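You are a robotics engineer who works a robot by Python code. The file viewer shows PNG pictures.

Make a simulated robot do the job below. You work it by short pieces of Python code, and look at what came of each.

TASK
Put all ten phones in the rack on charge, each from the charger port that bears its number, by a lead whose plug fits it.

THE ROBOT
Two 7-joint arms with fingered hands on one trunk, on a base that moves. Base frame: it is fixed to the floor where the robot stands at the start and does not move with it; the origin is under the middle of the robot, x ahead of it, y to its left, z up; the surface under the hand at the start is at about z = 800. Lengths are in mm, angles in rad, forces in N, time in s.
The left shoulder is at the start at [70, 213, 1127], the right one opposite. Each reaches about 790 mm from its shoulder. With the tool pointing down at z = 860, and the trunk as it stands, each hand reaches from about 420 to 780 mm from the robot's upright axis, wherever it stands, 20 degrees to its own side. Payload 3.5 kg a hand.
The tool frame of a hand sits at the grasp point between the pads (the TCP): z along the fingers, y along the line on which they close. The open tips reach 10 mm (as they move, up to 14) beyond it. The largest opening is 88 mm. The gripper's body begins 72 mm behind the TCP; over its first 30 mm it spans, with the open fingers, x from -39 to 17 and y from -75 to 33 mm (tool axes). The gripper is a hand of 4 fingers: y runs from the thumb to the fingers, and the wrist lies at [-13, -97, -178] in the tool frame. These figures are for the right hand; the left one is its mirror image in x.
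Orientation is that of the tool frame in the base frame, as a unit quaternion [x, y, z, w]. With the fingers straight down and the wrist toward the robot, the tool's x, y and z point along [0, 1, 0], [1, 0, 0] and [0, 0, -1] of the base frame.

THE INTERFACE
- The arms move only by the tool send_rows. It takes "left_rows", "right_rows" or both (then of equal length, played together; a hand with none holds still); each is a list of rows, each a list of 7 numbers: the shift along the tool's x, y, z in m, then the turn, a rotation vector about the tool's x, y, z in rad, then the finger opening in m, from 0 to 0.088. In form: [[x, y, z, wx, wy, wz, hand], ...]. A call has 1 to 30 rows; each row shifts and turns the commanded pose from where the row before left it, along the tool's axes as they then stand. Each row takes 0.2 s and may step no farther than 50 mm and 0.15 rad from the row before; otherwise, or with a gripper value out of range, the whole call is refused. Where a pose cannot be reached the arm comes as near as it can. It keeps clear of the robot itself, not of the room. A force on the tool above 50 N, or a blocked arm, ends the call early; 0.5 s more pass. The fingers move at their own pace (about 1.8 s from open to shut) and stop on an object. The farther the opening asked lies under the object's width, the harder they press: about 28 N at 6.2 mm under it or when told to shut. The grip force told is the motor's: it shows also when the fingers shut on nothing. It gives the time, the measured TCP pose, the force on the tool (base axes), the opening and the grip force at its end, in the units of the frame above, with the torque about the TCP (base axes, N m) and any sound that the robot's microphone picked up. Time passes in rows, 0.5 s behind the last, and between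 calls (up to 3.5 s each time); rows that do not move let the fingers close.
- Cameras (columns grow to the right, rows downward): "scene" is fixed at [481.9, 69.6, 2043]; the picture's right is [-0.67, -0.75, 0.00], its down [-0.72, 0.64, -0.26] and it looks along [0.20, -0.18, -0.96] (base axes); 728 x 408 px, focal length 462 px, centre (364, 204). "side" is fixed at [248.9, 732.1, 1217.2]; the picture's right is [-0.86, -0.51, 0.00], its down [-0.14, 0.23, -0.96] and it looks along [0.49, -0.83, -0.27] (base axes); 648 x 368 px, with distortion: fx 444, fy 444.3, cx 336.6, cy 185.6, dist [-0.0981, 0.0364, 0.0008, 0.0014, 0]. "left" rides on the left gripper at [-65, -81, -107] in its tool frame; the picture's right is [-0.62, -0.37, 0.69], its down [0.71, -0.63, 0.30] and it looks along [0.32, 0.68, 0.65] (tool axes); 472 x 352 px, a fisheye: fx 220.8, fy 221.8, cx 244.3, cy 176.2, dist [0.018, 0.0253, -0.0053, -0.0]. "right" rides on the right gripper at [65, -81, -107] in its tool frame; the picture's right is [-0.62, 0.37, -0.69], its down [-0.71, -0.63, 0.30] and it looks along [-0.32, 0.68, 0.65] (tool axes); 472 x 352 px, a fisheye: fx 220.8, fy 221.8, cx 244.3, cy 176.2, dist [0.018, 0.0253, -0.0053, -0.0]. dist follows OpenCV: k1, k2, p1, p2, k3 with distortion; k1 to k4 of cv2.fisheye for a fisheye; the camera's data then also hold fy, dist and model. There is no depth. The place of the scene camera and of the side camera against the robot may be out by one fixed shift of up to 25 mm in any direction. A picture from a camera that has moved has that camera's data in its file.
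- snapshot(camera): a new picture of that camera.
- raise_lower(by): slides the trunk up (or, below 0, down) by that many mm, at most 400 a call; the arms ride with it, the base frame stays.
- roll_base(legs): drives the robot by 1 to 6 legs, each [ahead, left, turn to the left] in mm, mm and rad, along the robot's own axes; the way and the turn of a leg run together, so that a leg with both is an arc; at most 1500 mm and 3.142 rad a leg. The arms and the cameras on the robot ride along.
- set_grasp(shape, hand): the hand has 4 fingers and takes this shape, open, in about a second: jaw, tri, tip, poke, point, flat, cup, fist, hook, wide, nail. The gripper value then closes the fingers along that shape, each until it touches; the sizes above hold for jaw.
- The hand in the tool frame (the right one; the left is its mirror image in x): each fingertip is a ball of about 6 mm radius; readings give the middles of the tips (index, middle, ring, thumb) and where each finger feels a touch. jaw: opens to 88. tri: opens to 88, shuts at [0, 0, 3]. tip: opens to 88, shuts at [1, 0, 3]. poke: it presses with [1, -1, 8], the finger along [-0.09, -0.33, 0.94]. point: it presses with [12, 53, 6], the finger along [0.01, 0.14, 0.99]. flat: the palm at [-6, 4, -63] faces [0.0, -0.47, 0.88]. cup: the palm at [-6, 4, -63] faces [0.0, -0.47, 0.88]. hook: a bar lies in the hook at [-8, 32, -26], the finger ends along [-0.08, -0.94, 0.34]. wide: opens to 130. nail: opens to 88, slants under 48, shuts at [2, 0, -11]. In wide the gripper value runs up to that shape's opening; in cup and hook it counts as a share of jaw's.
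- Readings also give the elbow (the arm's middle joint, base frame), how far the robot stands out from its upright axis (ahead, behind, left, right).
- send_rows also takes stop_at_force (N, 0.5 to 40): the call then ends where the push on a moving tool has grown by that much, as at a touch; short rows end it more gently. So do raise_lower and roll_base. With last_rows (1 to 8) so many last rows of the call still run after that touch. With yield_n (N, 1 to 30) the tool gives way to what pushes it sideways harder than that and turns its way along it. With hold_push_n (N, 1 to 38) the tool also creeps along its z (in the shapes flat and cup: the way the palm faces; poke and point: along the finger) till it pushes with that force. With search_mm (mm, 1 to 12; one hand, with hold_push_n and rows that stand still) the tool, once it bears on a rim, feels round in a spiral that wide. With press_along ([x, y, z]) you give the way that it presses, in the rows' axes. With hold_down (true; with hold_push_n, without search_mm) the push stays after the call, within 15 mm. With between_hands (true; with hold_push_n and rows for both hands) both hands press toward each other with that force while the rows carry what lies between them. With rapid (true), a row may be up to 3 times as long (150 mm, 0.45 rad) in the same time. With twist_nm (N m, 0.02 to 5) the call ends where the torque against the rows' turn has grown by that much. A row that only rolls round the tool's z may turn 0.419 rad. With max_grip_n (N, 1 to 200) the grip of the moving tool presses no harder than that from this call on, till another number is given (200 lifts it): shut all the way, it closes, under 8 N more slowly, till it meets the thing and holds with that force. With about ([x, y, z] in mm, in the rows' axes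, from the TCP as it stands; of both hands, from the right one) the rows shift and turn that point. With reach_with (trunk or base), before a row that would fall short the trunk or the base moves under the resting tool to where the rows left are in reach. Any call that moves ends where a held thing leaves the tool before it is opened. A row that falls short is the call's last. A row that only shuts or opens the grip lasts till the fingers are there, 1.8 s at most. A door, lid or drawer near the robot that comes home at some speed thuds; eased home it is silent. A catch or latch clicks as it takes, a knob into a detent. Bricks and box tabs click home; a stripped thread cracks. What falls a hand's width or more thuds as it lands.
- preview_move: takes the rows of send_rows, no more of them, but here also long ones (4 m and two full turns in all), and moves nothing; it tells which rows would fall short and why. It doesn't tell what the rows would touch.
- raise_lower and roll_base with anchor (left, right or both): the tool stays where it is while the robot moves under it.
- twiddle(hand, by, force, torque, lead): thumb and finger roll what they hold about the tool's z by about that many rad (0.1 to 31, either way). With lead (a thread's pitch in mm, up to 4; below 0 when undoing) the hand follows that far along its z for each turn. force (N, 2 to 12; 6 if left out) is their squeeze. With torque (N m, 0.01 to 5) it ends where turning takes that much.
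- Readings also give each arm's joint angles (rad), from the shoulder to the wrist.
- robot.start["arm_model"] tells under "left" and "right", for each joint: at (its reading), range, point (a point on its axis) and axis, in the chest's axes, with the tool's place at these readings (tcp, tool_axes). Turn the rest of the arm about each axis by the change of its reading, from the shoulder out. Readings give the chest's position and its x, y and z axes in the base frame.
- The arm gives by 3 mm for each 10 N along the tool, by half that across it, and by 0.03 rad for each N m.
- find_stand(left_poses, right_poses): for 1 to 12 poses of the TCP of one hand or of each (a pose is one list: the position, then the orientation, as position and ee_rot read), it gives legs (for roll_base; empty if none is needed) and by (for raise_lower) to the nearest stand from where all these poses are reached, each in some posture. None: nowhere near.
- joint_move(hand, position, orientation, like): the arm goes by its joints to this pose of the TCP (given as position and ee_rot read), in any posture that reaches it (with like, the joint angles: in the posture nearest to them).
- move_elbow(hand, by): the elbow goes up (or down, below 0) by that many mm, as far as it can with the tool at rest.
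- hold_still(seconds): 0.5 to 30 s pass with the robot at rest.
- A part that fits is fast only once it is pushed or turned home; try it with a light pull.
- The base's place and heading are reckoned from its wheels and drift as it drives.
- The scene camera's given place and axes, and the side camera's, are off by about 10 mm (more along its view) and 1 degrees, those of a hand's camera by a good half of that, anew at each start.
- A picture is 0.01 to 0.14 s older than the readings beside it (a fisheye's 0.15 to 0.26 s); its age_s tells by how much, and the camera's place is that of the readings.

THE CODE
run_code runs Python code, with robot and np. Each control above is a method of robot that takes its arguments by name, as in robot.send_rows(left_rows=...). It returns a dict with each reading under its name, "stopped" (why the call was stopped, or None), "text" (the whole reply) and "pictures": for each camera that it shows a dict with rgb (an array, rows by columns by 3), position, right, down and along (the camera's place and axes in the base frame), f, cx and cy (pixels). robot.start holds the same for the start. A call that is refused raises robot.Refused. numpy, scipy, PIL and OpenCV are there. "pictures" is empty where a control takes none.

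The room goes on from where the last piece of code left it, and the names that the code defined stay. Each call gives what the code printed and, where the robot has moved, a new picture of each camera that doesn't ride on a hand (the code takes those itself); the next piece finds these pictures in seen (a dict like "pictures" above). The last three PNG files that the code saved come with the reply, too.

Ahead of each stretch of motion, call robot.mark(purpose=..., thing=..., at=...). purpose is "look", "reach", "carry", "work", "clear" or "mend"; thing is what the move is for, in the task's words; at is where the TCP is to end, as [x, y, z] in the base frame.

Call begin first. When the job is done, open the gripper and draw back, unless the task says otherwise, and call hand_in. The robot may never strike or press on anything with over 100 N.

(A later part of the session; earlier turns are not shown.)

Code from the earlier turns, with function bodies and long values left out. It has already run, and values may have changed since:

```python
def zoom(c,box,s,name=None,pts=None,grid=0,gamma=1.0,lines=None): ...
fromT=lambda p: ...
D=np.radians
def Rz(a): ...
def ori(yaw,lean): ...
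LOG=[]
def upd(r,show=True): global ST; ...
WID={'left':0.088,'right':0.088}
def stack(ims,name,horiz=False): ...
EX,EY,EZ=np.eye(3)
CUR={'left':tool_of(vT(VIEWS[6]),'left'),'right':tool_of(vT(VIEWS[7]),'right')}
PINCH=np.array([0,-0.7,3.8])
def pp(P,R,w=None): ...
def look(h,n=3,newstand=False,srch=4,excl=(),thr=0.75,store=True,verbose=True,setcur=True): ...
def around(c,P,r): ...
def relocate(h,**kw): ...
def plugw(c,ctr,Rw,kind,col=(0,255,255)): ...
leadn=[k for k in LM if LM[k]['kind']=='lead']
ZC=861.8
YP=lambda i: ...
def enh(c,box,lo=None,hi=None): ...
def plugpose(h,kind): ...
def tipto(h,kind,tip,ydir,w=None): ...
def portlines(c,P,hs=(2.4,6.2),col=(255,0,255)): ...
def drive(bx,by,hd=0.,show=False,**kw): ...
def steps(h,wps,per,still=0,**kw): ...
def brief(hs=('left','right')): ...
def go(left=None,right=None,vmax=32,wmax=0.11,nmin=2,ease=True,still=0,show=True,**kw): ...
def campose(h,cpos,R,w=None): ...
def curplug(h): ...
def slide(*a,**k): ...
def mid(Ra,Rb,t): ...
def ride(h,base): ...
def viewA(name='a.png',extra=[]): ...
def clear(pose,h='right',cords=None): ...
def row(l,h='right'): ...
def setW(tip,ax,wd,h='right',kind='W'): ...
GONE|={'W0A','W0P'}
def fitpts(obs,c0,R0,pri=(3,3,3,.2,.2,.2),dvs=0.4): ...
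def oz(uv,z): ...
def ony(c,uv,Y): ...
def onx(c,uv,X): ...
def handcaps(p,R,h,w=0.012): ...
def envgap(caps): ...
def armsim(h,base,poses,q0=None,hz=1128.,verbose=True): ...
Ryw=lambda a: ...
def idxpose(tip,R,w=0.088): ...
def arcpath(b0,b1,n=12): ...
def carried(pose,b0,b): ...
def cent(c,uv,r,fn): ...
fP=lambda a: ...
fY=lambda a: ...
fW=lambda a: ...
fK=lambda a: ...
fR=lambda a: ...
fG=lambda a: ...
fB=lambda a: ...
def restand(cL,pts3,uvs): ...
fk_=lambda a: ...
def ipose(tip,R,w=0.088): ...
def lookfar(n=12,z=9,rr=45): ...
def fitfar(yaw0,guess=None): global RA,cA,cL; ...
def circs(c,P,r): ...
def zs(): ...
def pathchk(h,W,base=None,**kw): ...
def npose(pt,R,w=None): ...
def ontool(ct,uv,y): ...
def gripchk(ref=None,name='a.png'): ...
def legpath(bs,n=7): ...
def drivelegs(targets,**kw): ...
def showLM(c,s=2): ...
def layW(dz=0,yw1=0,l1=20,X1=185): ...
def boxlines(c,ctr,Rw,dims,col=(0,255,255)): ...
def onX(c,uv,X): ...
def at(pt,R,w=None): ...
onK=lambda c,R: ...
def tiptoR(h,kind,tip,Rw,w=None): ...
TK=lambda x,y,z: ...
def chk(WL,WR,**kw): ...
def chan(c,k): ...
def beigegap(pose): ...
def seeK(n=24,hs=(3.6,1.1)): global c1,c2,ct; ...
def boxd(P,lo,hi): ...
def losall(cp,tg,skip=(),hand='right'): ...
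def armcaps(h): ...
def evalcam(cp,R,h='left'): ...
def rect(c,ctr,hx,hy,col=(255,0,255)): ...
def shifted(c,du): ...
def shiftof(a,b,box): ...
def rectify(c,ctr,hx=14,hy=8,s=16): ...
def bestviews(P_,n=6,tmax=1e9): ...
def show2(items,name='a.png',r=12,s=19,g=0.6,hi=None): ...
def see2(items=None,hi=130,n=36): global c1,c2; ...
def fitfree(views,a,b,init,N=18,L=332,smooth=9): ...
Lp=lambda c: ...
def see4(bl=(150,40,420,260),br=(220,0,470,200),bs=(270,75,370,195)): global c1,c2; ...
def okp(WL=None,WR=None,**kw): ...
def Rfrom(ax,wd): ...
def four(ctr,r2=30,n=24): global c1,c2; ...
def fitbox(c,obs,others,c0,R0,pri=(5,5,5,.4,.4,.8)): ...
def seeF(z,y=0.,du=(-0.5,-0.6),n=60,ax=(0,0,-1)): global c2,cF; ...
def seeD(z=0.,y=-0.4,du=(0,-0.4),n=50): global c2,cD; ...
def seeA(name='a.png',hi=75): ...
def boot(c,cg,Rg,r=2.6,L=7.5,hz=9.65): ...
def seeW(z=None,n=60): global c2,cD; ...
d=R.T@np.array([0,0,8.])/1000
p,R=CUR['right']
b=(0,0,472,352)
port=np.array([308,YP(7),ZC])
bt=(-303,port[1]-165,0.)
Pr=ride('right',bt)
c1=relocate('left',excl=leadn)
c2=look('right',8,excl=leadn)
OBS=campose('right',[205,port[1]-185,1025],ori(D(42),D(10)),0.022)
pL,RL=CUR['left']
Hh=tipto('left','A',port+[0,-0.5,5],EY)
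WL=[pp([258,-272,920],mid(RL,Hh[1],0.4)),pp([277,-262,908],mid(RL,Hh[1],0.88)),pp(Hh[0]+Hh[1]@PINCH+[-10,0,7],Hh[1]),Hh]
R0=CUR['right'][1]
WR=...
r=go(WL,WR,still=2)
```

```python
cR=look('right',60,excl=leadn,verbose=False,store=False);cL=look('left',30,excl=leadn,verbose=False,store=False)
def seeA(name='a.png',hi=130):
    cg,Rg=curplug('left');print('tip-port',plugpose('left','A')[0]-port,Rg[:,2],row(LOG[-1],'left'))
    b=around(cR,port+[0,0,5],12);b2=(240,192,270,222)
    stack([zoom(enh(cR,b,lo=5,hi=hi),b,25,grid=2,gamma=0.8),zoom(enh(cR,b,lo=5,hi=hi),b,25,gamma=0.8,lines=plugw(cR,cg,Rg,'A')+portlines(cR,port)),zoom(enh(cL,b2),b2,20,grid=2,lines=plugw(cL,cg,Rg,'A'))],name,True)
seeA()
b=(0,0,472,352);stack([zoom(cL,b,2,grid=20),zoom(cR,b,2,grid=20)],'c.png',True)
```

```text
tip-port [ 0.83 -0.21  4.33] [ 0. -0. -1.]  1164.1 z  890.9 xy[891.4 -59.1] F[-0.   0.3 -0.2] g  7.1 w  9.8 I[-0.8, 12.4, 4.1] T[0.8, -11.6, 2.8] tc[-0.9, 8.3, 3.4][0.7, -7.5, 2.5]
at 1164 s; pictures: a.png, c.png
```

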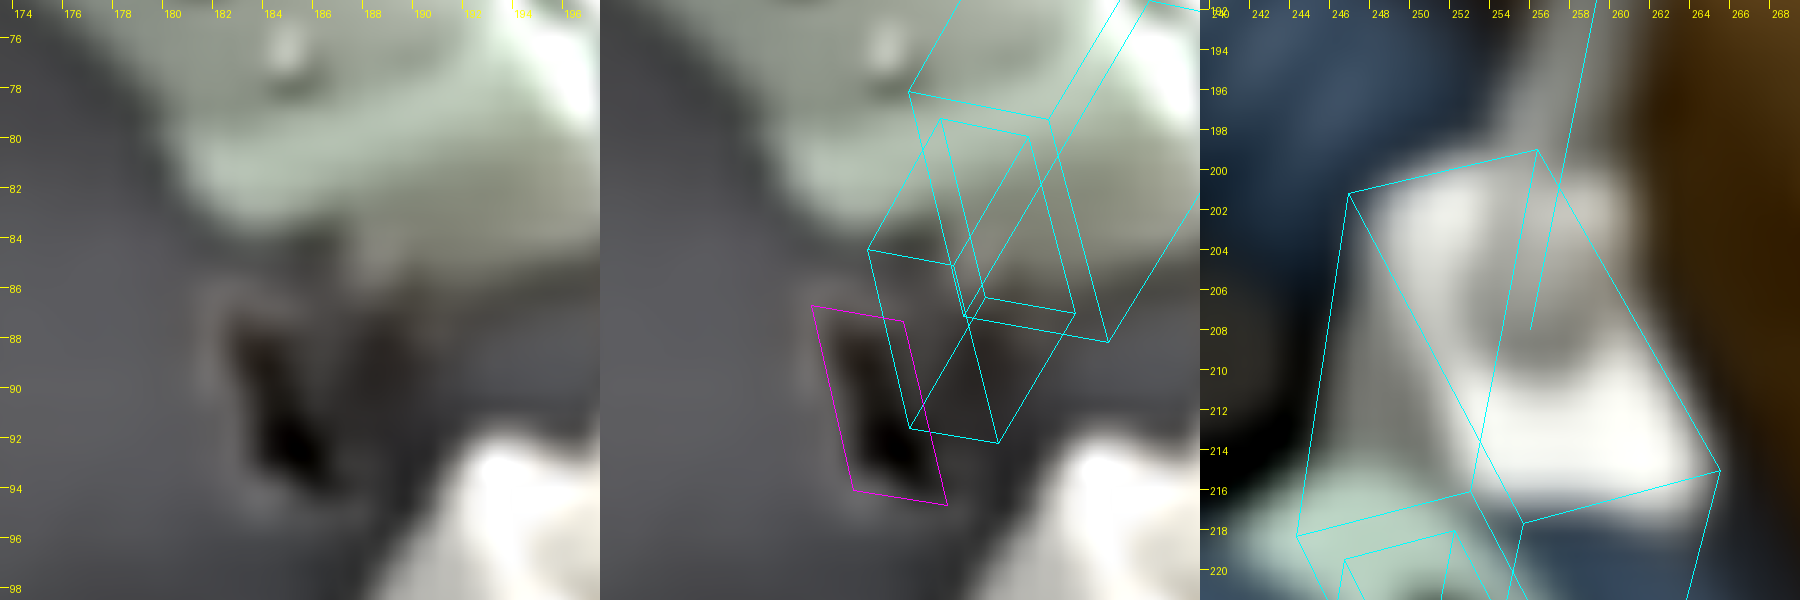

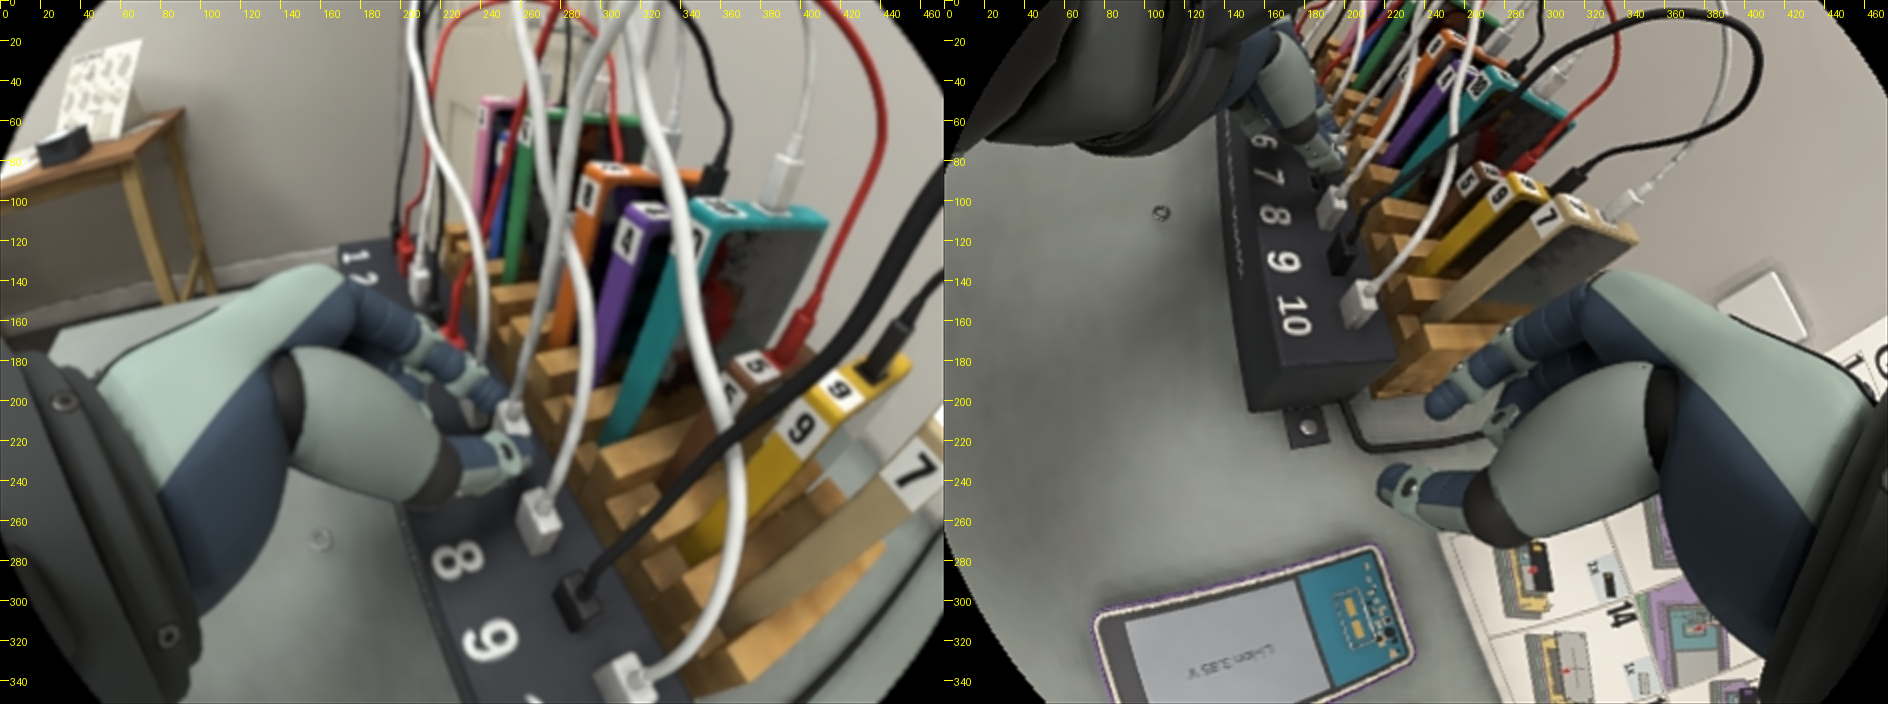

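```python
p,R=CUR['left']
r=steps('left',[(p+[-1.2,-0.7,-2.2],R)],[3],still=2)
cR=look('right',60,excl=leadn,verbose=False,store=False);cL=look('left',20,excl=leadn,verbose=False,store=False)
seeA(hi=90)
```

```text
t 1165.2 stopped None [] cmd [-1.2 -0.7 -2.2] read [ 0.04 -2.24 -1.4 ] F [-0.25  0.05  0.03] g 7.0 left_touch: [[0.0, 7.4, 3.0], -, -, [0.8, -7.6, 3.1]]
tip-port [-0.02  0.1   2.68] [ 0. -0. -1.]  1165.2 z  889.5 xy[890.4 -61.1] F[-0.3  0.   0. ] g  7.0 w  9.8 I[-0.8, 12.4, 4.1] T[0.8, -11.6, 2.8] tc[0.0, 7.4, 3.0][0.8, -7.6, 3.1]
at 1165 s; pictures: scene, side, a.png
```

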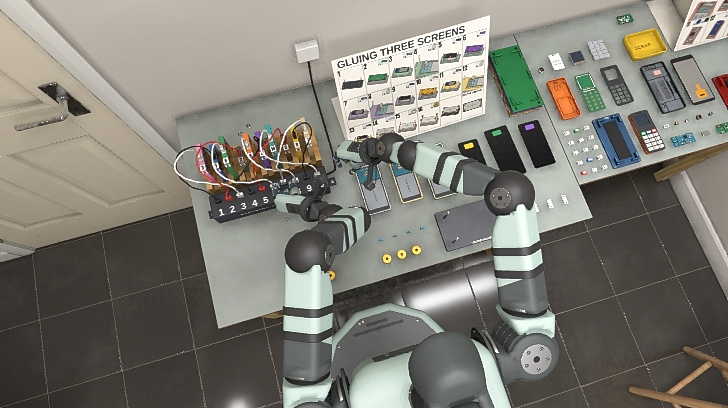

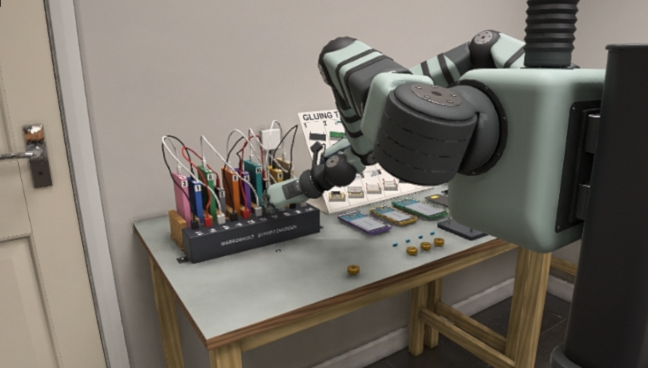

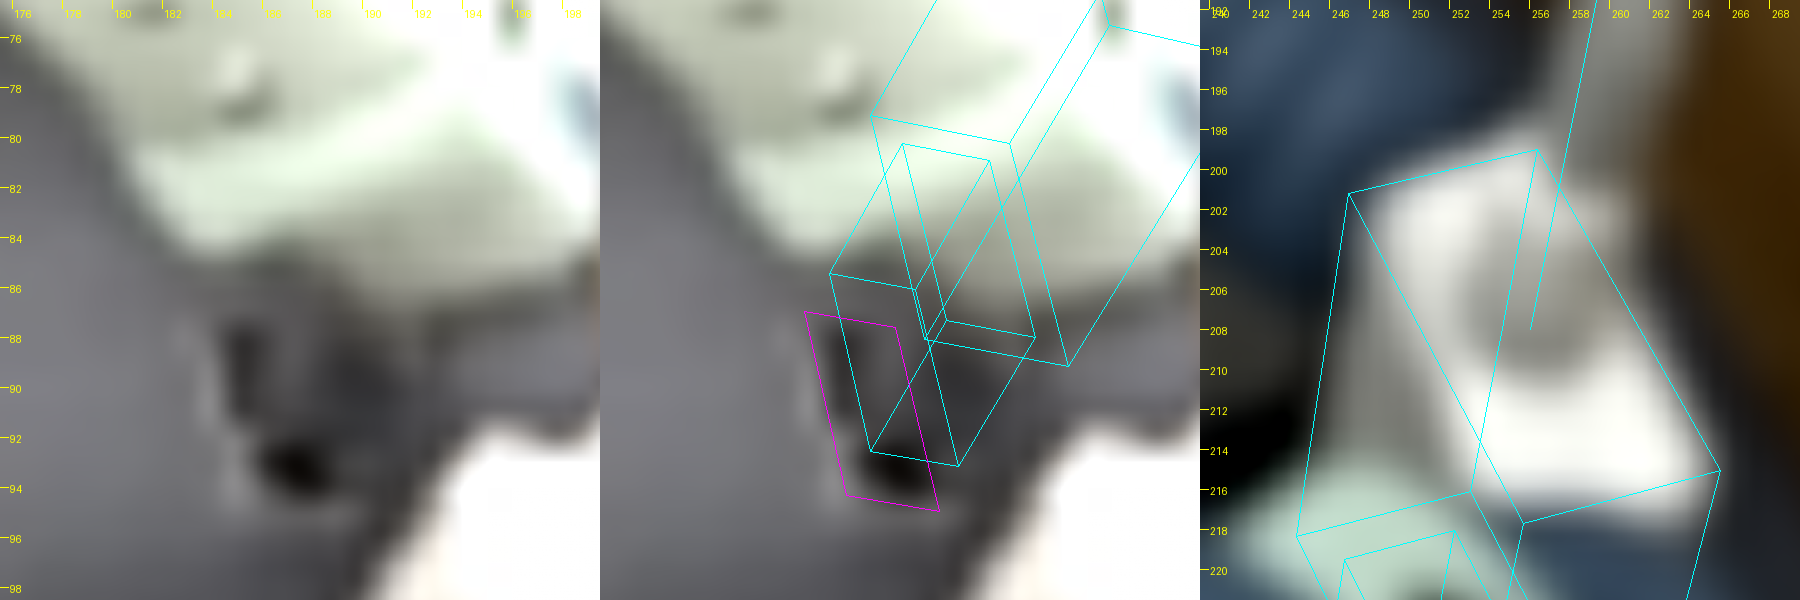

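```python
setW(port+[0.25,1.5,2.3],(0.0,0.025,-1),Rz(D(-2.5))@EY,'left','A')
H1=tipto('left','A',port+[0,0,1.3],EY)
r=steps('left',[H1[:2]],[2],still=2)
cR=look('right',60,excl=leadn,verbose=False,store=False);cL=look('left',20,excl=leadn,verbose=False,store=False)
seeA(hi=90)
```

```text
t 1166.1 stopped None [] cmd [-0.24 -1.09 -0.99] read [-2.1  -0.31 -0.1 ] F [0.17 0.07 0.45] g 6.2 left_touch: [[-0.8, 8.8, 2.4], -, -, [0.4, -6.8, 3.0]]
tip-port [-0.16  0.11  1.63] [-0.  0. -1.]  1166.1 z  889.4 xy[888.4 -60.4] F[0.2 0.1 0.4] g  6.2 w  9.8 I[-0.8, 12.4, 4.1] T[0.8, -11.6, 2.8] tc[-0.8, 8.8, 2.4][0.4, -6.8, 3.0]
at 1166 s; pictures: scene, side, a.png
```

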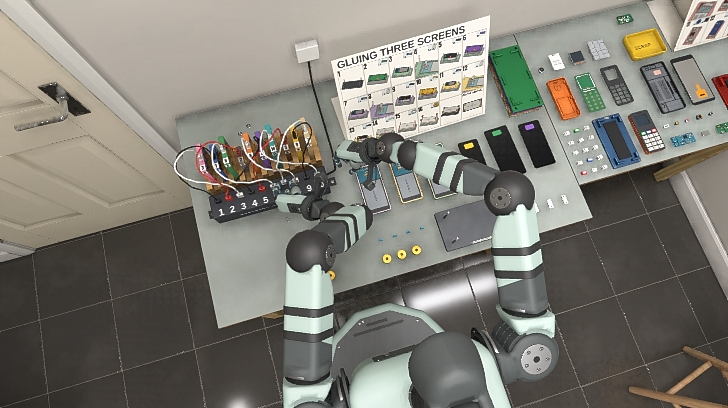

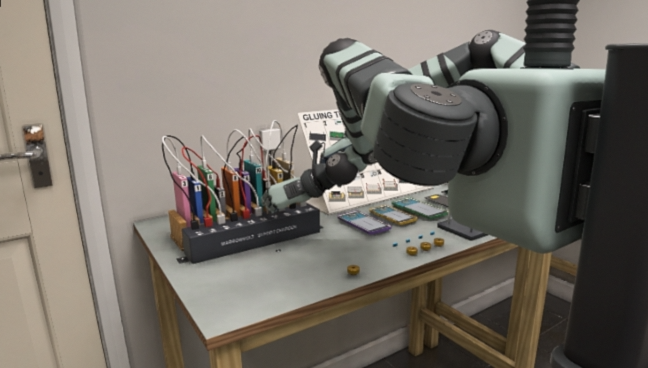

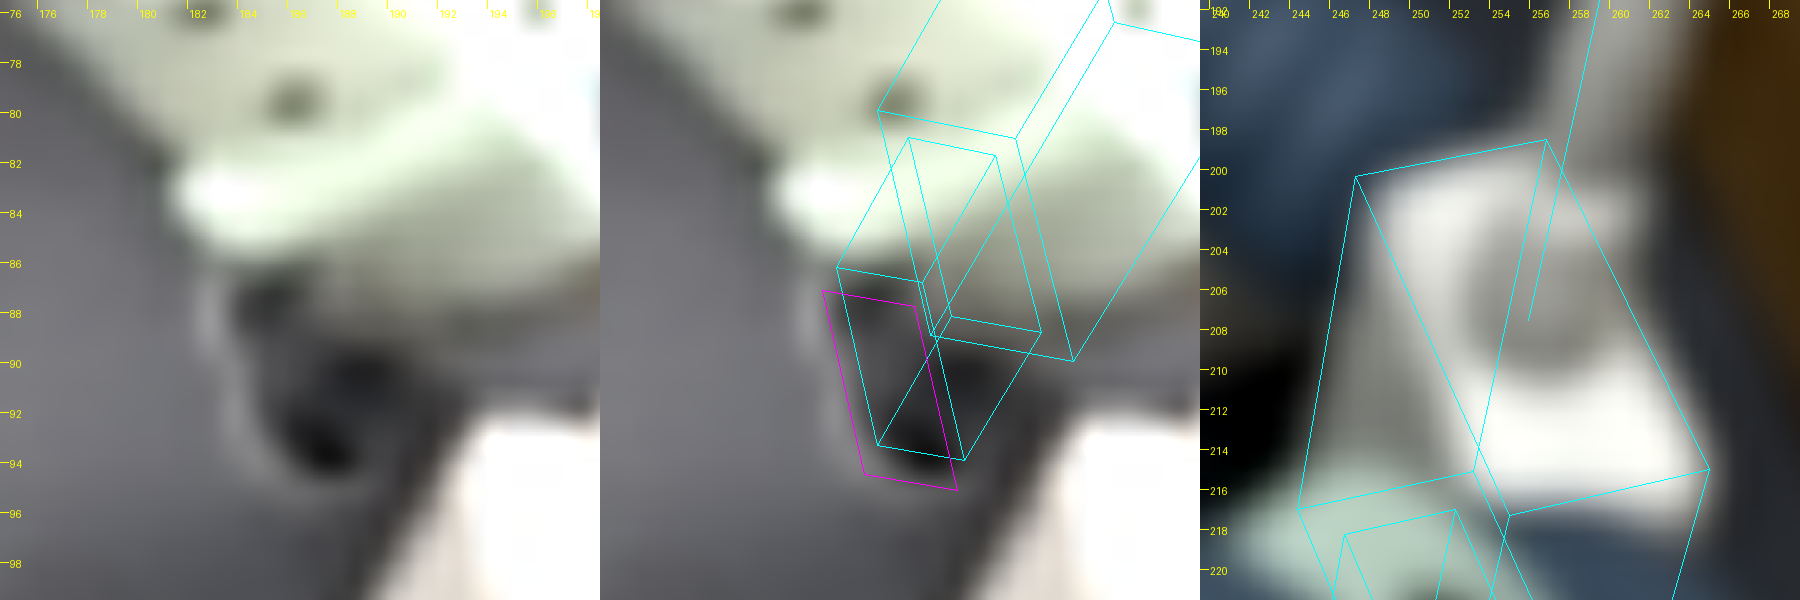

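```python
p,R=CUR['left']
robot.mark(purpose='work',thing='large plug of the white lead into charger port 7',at=fromT(p+[0.1,-0.8,-12]).tolist())
r=steps('left',[(p+[0.1,-0.8,-0.4],R),(p+[0.1,-0.8,-5.5],R)],[2,4],stop_at_force=3)
cR=look('right',50,excl=leadn,verbose=False,store=False);cL=look('left',20,excl=leadn,verbose=False,store=False);seeA(hi=90)
```

```text
t 1168.0 stopped stopped in row 6 (left hand): the force  [] cmd [ 0.1 -0.8 -5.5] read [ 1.14 -1.32 -2.5 ] F [-0.14  0.27  2.1 ] g 11.4 left_touch: [[-0.5, 8.2, 2.7], -, -, [0.3, -8.1, 1.6]]
tip-port [-0.39 -0.34 -0.83] [-0.  0. -1.]  1168.0 z  886.9 xy[888.8 -62.1] F[-0.1  0.3  2.1] g 11.4 w 10.9 I[-1.2, 11.0, 2.7] T[0.1, -11.1, 2.3] tc[-0.5, 8.2, 2.7][0.3, -8.1, 1.6]
at 1168 s; pictures: scene, side, a.png
```

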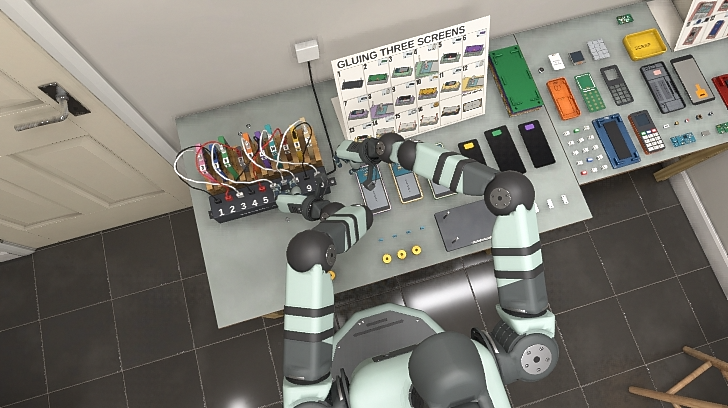

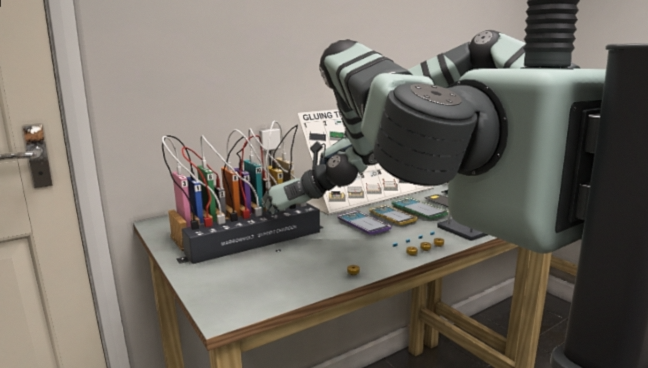

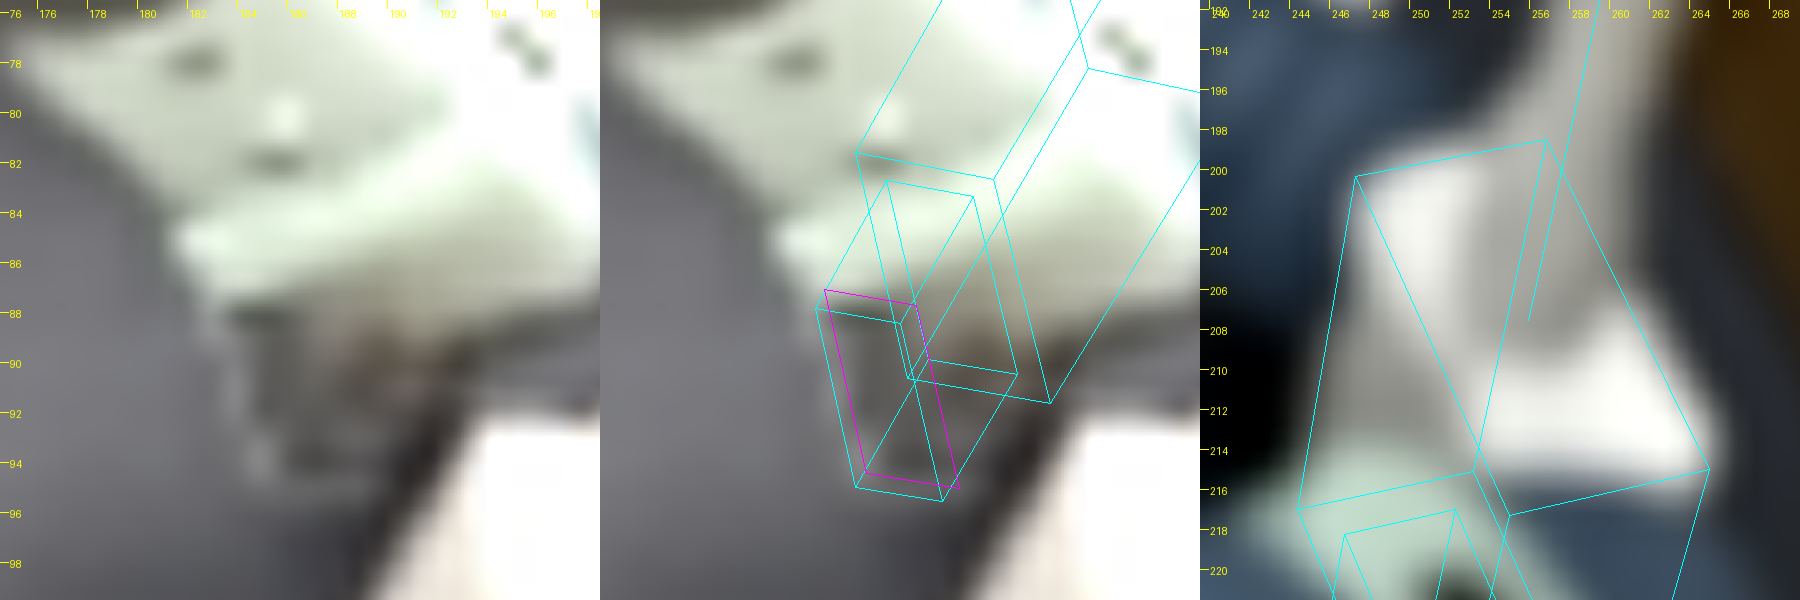

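```python
z0=LOG[-1]
r=slide('left',6.5,[0,0,0],n=2,still=5,max_grip_n=10)
cR=look('right',50,excl=leadn,verbose=False,store=False);cL=look('left',20,excl=leadn,verbose=False,store=False);seeA(hi=90)
```

```text
t 1169.5 stopped: None []
  left T [ 302.4 -263.3  884.6] F [-0.5  0.   4.3] w 11.0 g 10.0 q [ 1.91 -0.23  0.52  1.5   1.31  0.26  2.12]  [[-1.8, 7.9, 3.2], -, -, [-0.5, -7.8, 3.1]]
moved [-0.5   0.53 -2.3 ] meanF [-0.47  0.03  4.3 ]
tip-port [-1.   -0.76 -3.09] [ 0.  0. -1.]  1169.5 z  884.6 xy[888.6 -61.4] F[-0.5  0.   4.3] g 10.0 w 11.0 I[-1.9, 10.8, 2.4] T[-0.2, -11.7, 2.7] tc[-1.8, 7.9, 3.2][-0.5, -7.8, 3.1]
at 1170 s; pictures: scene, side, a.png
```

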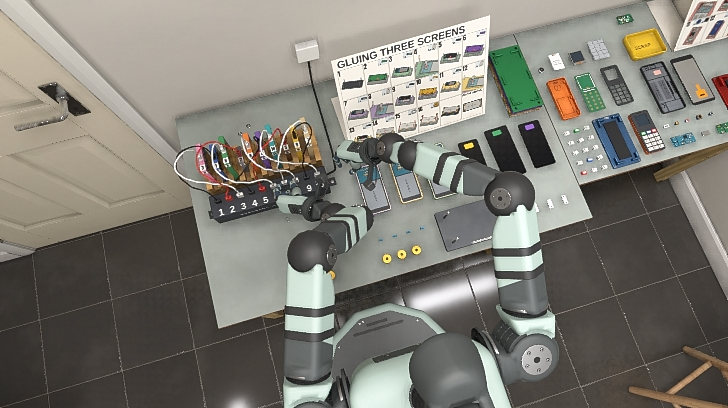

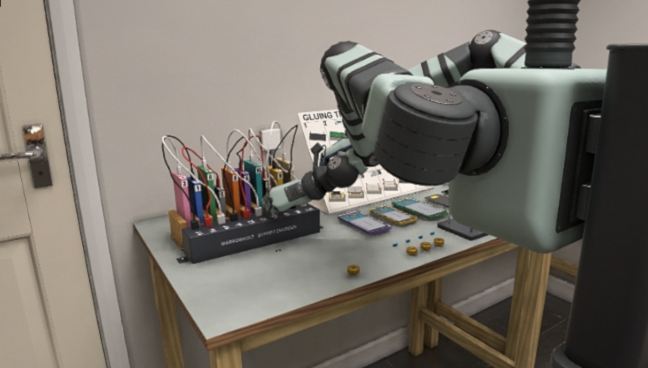

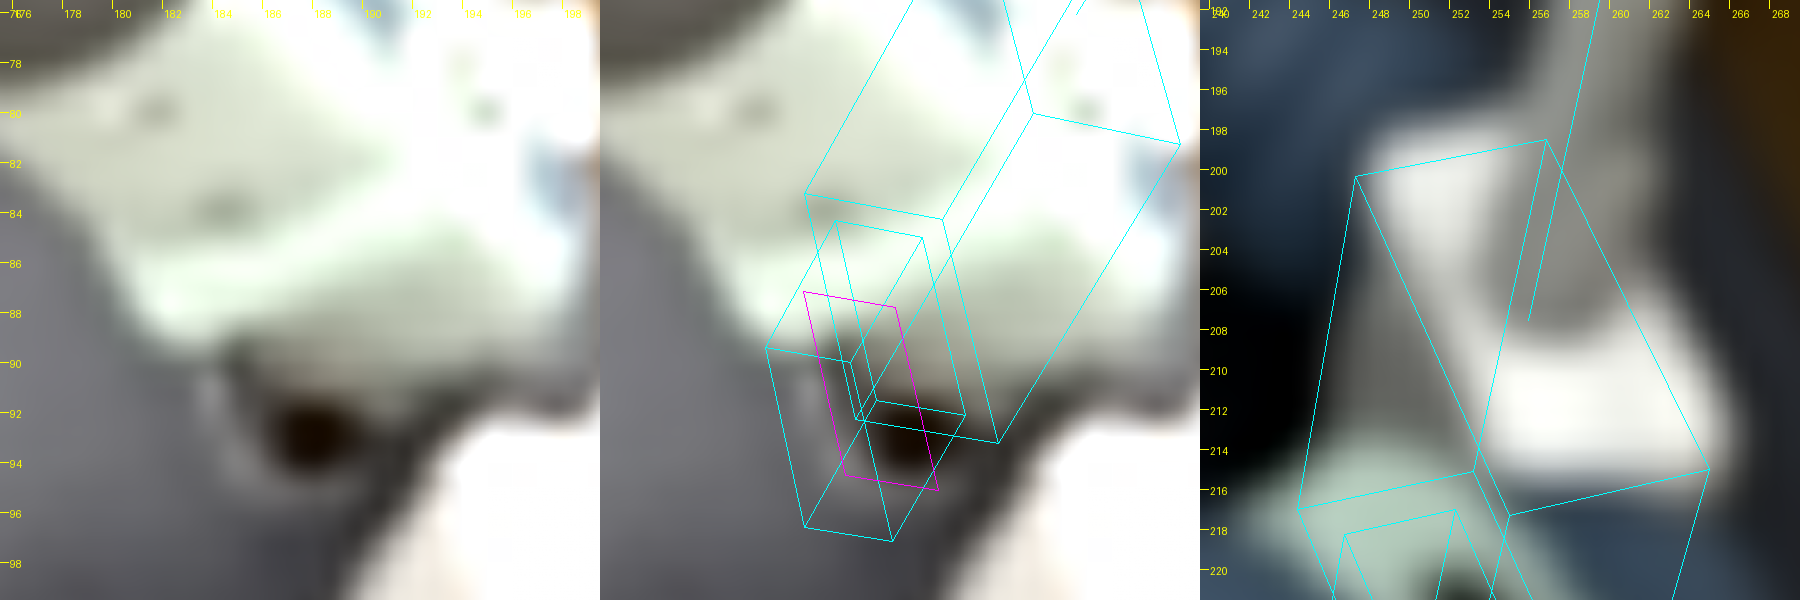

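```python
r=slide('left',11,[0,0,0],n=2,still=6,max_grip_n=21)
cR=look('right',50,excl=leadn,verbose=False,store=False);cL=look('left',20,excl=leadn,verbose=False,store=False);seeA(hi=90)
```

```text
t 1171.3 stopped: None []
  left T [ 302.5 -263.2  881.9] F [-1.1  0.1  8.8] w 9.4 g 21.3 q [ 1.9  -0.24  0.51  1.49  1.31  0.27  2.12]  [[-1.0, 8.5, 3.3], -, -, [-0.9, -7.8, 2.8]]
moved [ 0.13  0.18 -2.7 ] meanF [-1.12  0.1   8.8 ]
tip-port [-0.8   0.29 -5.52] [ 0.  0. -1.]  1171.3 z  881.9 xy[888.8 -61.3] F[-1.1  0.1  8.8] g 21.3 w  9.4 I[-0.4, 10.7, 1.9] T[-0.9, -11.9, 2.6] tc[-1.0, 8.5, 3.3][-0.9, -7.8, 2.8]
at 1171 s; pictures: scene, side, a.png
```

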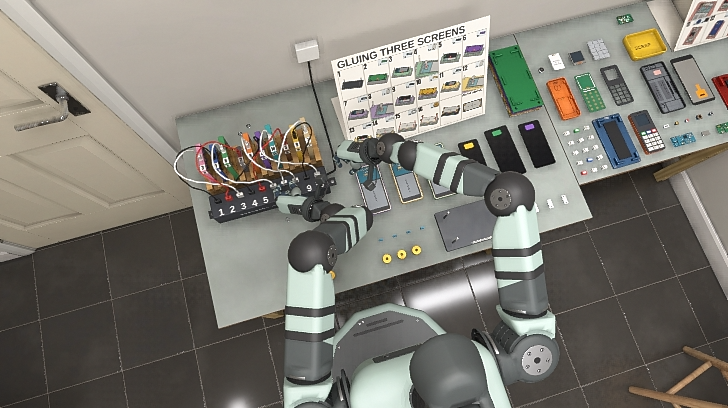

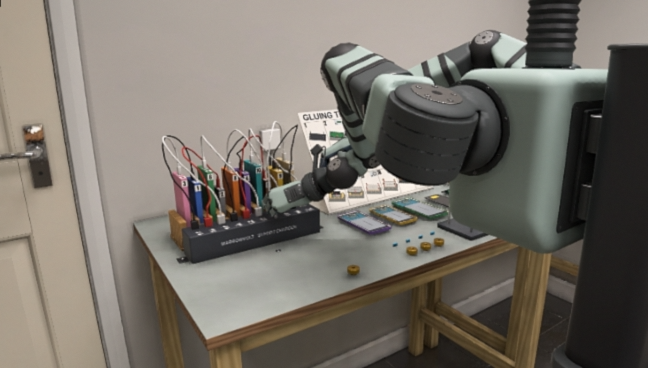

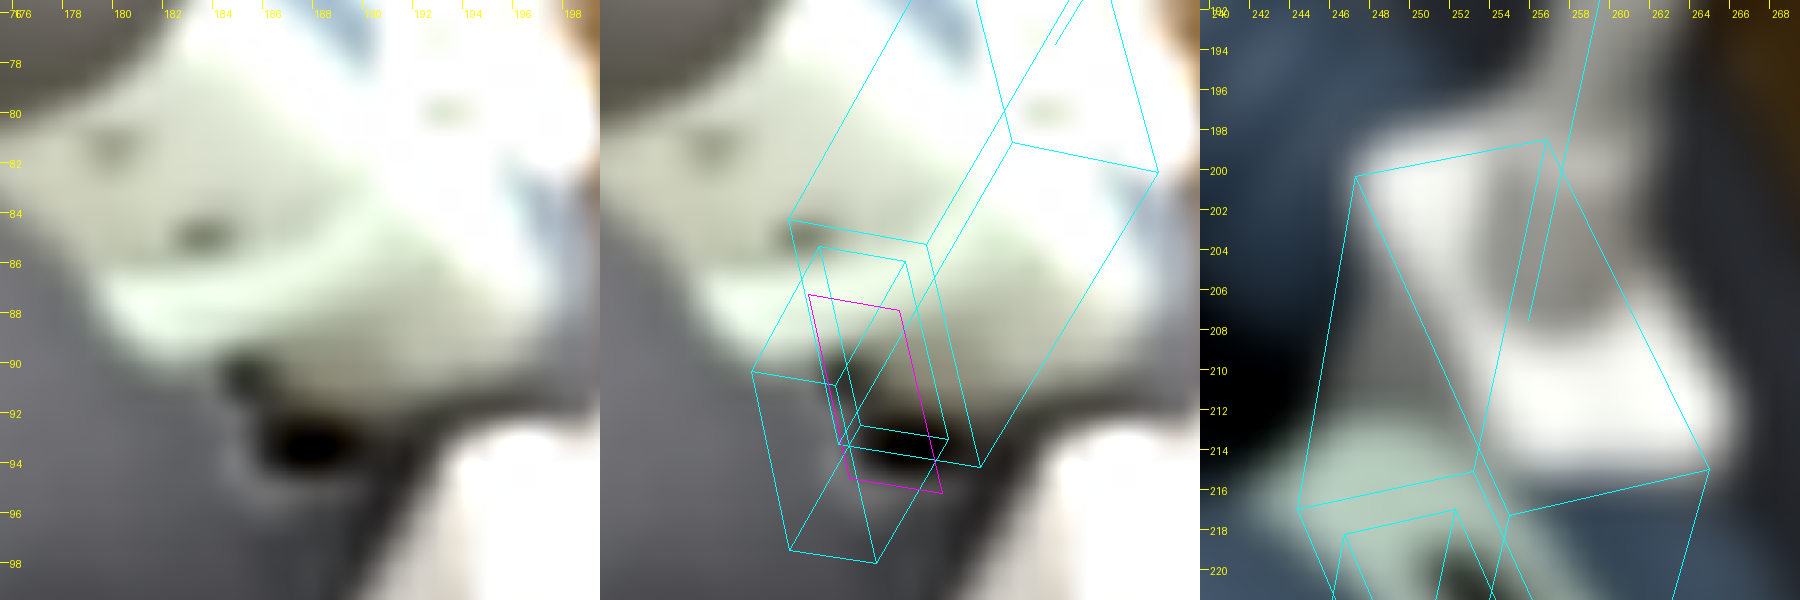

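```python
sel=[r for r in LOG if 't' in r]
sn=[i for i,r in enumerate(LOG) if 'snap' in r['text']]
print(sn,len(LOG))
for i in sn[-3:]:
    print('--- snap at',LOG[i]['t'])
    for r in LOG[max(0,i-5):i+2]:
        for h in ['left','right']:
            if r[h+'_grip_force']>3: print(h,row(r,h))
print('--- now')
for r in LOG[-5:]: print(row(r,'left'))
b=around(cR,port+[0,0,10],40)
stack([zoom(enh(cR,b,lo=5,hi=200),b,10,gamma=0.7)],'a.png',True)
```

```text
Traceback (most recent call last):
  File "code745", line 2, in <module>
    sn=[i for i,r in enumerate(LOG) if 'snap' in r['text']]
                                                 ~^^^^^^^^
KeyError: 'text'
at 1171 s; pictures: none, as the robot has not moved
```

```python
print(list(LOG[-1].keys()))
for r in LOG[-110:]:
    try:
        if r['left_grip_force']>3 and r['left_position'][2]<895: print(row(r,'left'))
    except Exception as e:
        print(e);break
b=around(cR,port+[0,0,10],40)
stack([zoom(enh(cR,b,lo=5,hi=200),b,10,gamma=0.7)],'a.png',True)
```

```text
['stopped', 't', 'left_position', 'left_ee_rot', 'left_contact_force', 'left_mean force', 'left_wrist_torque', 'left_width', 'left_grip_force', 'left_shape', 'left_fingertips', 'left_touch', 'left_joint angles', 'left_elbow', 'right_position', 'right_ee_rot', 'right_contact_force', 'right_mean force', 'right_wrist_torque', 'right_width', 'right_grip_force', 'right_shape', 'right_fingertips', 'right_joint angles', 'right_elbow', "left joints allow a turn about the tool's z of", 'trunk travel left (down, up)', 'robot x, y, heading', 'stands out', 'chest position', 'chest axes']
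  933.7 z  797.3 xy[ 793.1 -770.5] F[1.5 0.3 3.2] g  4.8 w  8.4 I[-2.8, 9.8, -9.9] T[-2.9, -11.9, -10.8] tc[-4.9, 6.2, -6.1][-2.3, -5.7, -9.6]
  935.4 z  838.3 xy[ 793.6 -773.1] F[-0.2  0.9 -0.4] g  3.6 w  7.6 I[-2.8, 9.8, -9.9] T[-1.7, -10.6, -12.0] tc[-2.4, 5.8, -11.1][-2.0, -6.1, -10.7]
  963.2 z  831.8 xy[ 716.5 -135.3] F[-0.6 -1.2  1.8] g  5.2 w  0.0 I[-3.1, 4.6, -10.8] T[-3.1, -6.1, -11.2] tcNoneNone
  973.5 z  808.9 xy[872.7 149.3] F[ 0.  -1.1  4. ] g 10.3 w  8.9 I[-0.9, 12.3, 4.3] T[0.5, -12.2, 3.6] tc[-1.3, 10.3, 6.2][0.9, -8.0, 3.6]
 1105.8 z  891.7 xy[ 863.1 -111.6] F[-0.1 -0.1  0.3] g  5.4 w  9.5 I[0.7, 10.8, 3.4] T[0.9, -12.6, 1.8] tc[-0.1, 8.1, 3.2][0.0, -8.6, 2.5]
 1107.0 z  888.9 xy[ 864.5 -112.5] F[ 0.2 -0.  -0.3] g  5.6 w  9.4 I[0.7, 10.8, 3.4] T[0.9, -12.6, 1.8] tc[-0.1, 8.1, 2.4][0.8, -8.0, 3.7]
 1108.1 z  889.6 xy[ 862.8 -111.8] F[-0.5  0.1  1.2] g  5.2 w  8.7 I[0.7, 10.8, 3.4] T[1.1, -12.4, 3.4] tc[0.2, 8.2, 4.0][1.3, -8.4, 3.2]
 1109.2 z  890.4 xy[ 862.1 -112.8] F[-0.2  0.4 -0.3] g  4.9 w  8.6 I[0.7, 10.8, 3.4] T[1.5, -12.8, 2.7] tc[0.5, 7.8, 4.0][0.7, -7.8, 2.7]
 1111.4 z  888.6 xy[ 862.4 -113.8] F[-0.7  0.3  0.6] g  8.9 w  7.7 I[0.7, 10.8, 3.4] T[1.5, -11.7, 2.3] tc[0.0, 8.1, 3.8][0.8, -8.3, 2.7]
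 1112.9 z  884.7 xy[ 861.7 -113.9] F[-0.8  0.5  3.8] g 10.4 w  9.3 I[-1.9, 10.9, 4.3] T[-0.8, -12.8, 2.2] tc[-1.2, 8.1, 4.1][0.3, -8.0, 2.3]
 1114.9 z  882.0 xy[ 861.6 -113.6] F[-1.3  0.4  8.8] g 21.3 w  7.8 I[-0.8, 11.2, 3.9] T[-0.9, -10.9, 1.5] tc[-1.1, 9.4, 3.4][0.2, -6.5, 2.2]
 1117.3 z  877.2 xy[ 861.9 -114.4] F[-1.6  0.9 13.3] g 26.7 w  7.6 I[-1.5, 10.1, 4.4] T[-1.1, -10.0, 1.7] tc[-1.0, 8.8, 3.4][-1.4, -7.6, 1.7]
 1118.8 z  876.5 xy[ 862.3 -113.5] F[0.9 0.6 0.1] g 15.2 w 17.8 I[-0.7, 12.8, 3.3] T[-0.9, -13.5, 2.7] tc[-0.5, 9.1, 2.9][-0.8, -8.1, 2.3]
 1131.2 z  809.4 xy[780.7 121.4] F[-0.2 -0.8  3.6] g  9.8 w 10.2 I[0.1, 12.2, 3.2] T[1.8, -11.1, 2.9] tc[-1.0, 9.1, 6.0][0.7, -8.4, 3.6]
 1164.1 z  890.9 xy[891.4 -59.1] F[-0.   0.3 -0.2] g  7.1 w  9.8 I[-0.8, 12.4, 4.1] T[0.8, -11.6, 2.8] tc[-0.9, 8.3, 3.4][0.7, -7.5, 2.5]
 1165.2 z  889.5 xy[890.4 -61.1] F[-0.3  0.   0. ] g  7.0 w  9.8 I[-0.8, 12.4, 4.1] T[0.8, -11.6, 2.8] tc[0.0, 7.4, 3.0][0.8, -7.6, 3.1]
 1166.1 z  889.4 xy[888.4 -60.4] F[0.2 0.1 0.4] g  6.2 w  9.8 I[-0.8, 12.4, 4.1] T[0.8, -11.6, 2.8] tc[-0.8, 8.8, 2.4][0.4, -6.8, 3.0]
 1168.0 z  886.9 xy[888.8 -62.1] F[-0.1  0.3  2.1] g 11.4 w 10.9 I[-1.2, 11.0, 2.7] T[0.1, -11.1, 2.3] tc[-0.5, 8.2, 2.7][0.3, -8.1, 1.6]
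 1169.5 z  884.6 xy[888.6 -61.4] F[-0.5  0.   4.3] g 10.0 w 11.0 I[-1.9, 10.8, 2.4] T[-0.2, -11.7, 2.7] tc[-1.8, 7.9, 3.2][-0.5, -7.8, 3.1]
 1171.3 z  881.9 xy[888.8 -61.3] F[-1.1  0.1  8.8] g 21.3 w  9.4 I[-0.4, 10.7, 1.9] T[-0.9, -11.9, 2.6] tc[-1.0, 8.5, 3.3][-0.9, -7.8, 2.8]
at 1171 s; pictures: a.png
```

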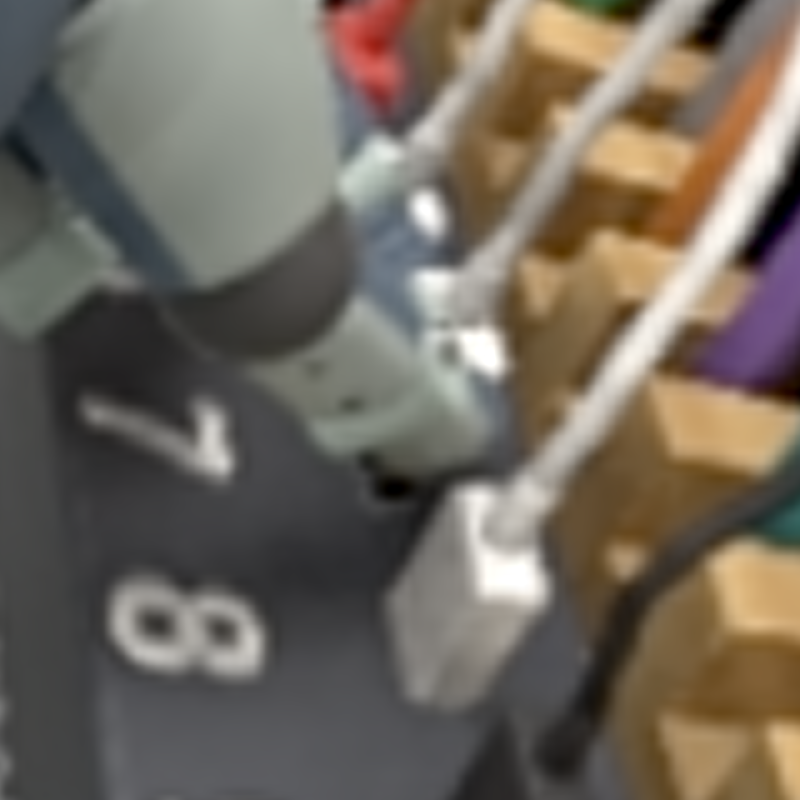

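```python
r=slide('left',16,[0,0,0],n=2,still=8,max_grip_n=27)
print([l for l in r['text'].split('\n') if 'heard' in l or 'sound' in l])
cR=look('right',50,excl=leadn,verbose=False,store=False);cL=look('left',20,excl=leadn,verbose=False,store=False);seeA(hi=120)
```

```text
t 1173.6 stopped: None ['heard: snap']
  left T [ 302.  -263.4  876.1] F [-1.3  0.  12.9] w 8.2 g 26.9 q [ 1.88 -0.24  0.5   1.47  1.31  0.27  2.12]  [[-1.8, 8.0, 2.8], -, -, [-1.2, -7.6, 3.2]]
moved [-0.53 -0.28 -5.8 ] meanF [-1.35  0.05 12.9 ]
['heard: snap']
tip-port [ -0.48  -0.19 -11.35] [ 0.01  0.01 -1.  ]  1173.6 z  876.1 xy[888.2 -61.3] F[-1.3  0.  12.9] g 26.9 w  8.2 I[-0.4, 10.7, 1.9] T[-0.4, -10.6, 2.7] tc[-1.8, 8.0, 2.8][-1.2, -7.6, 3.2]
at 1174 s; pictures: scene, side, a.png
```

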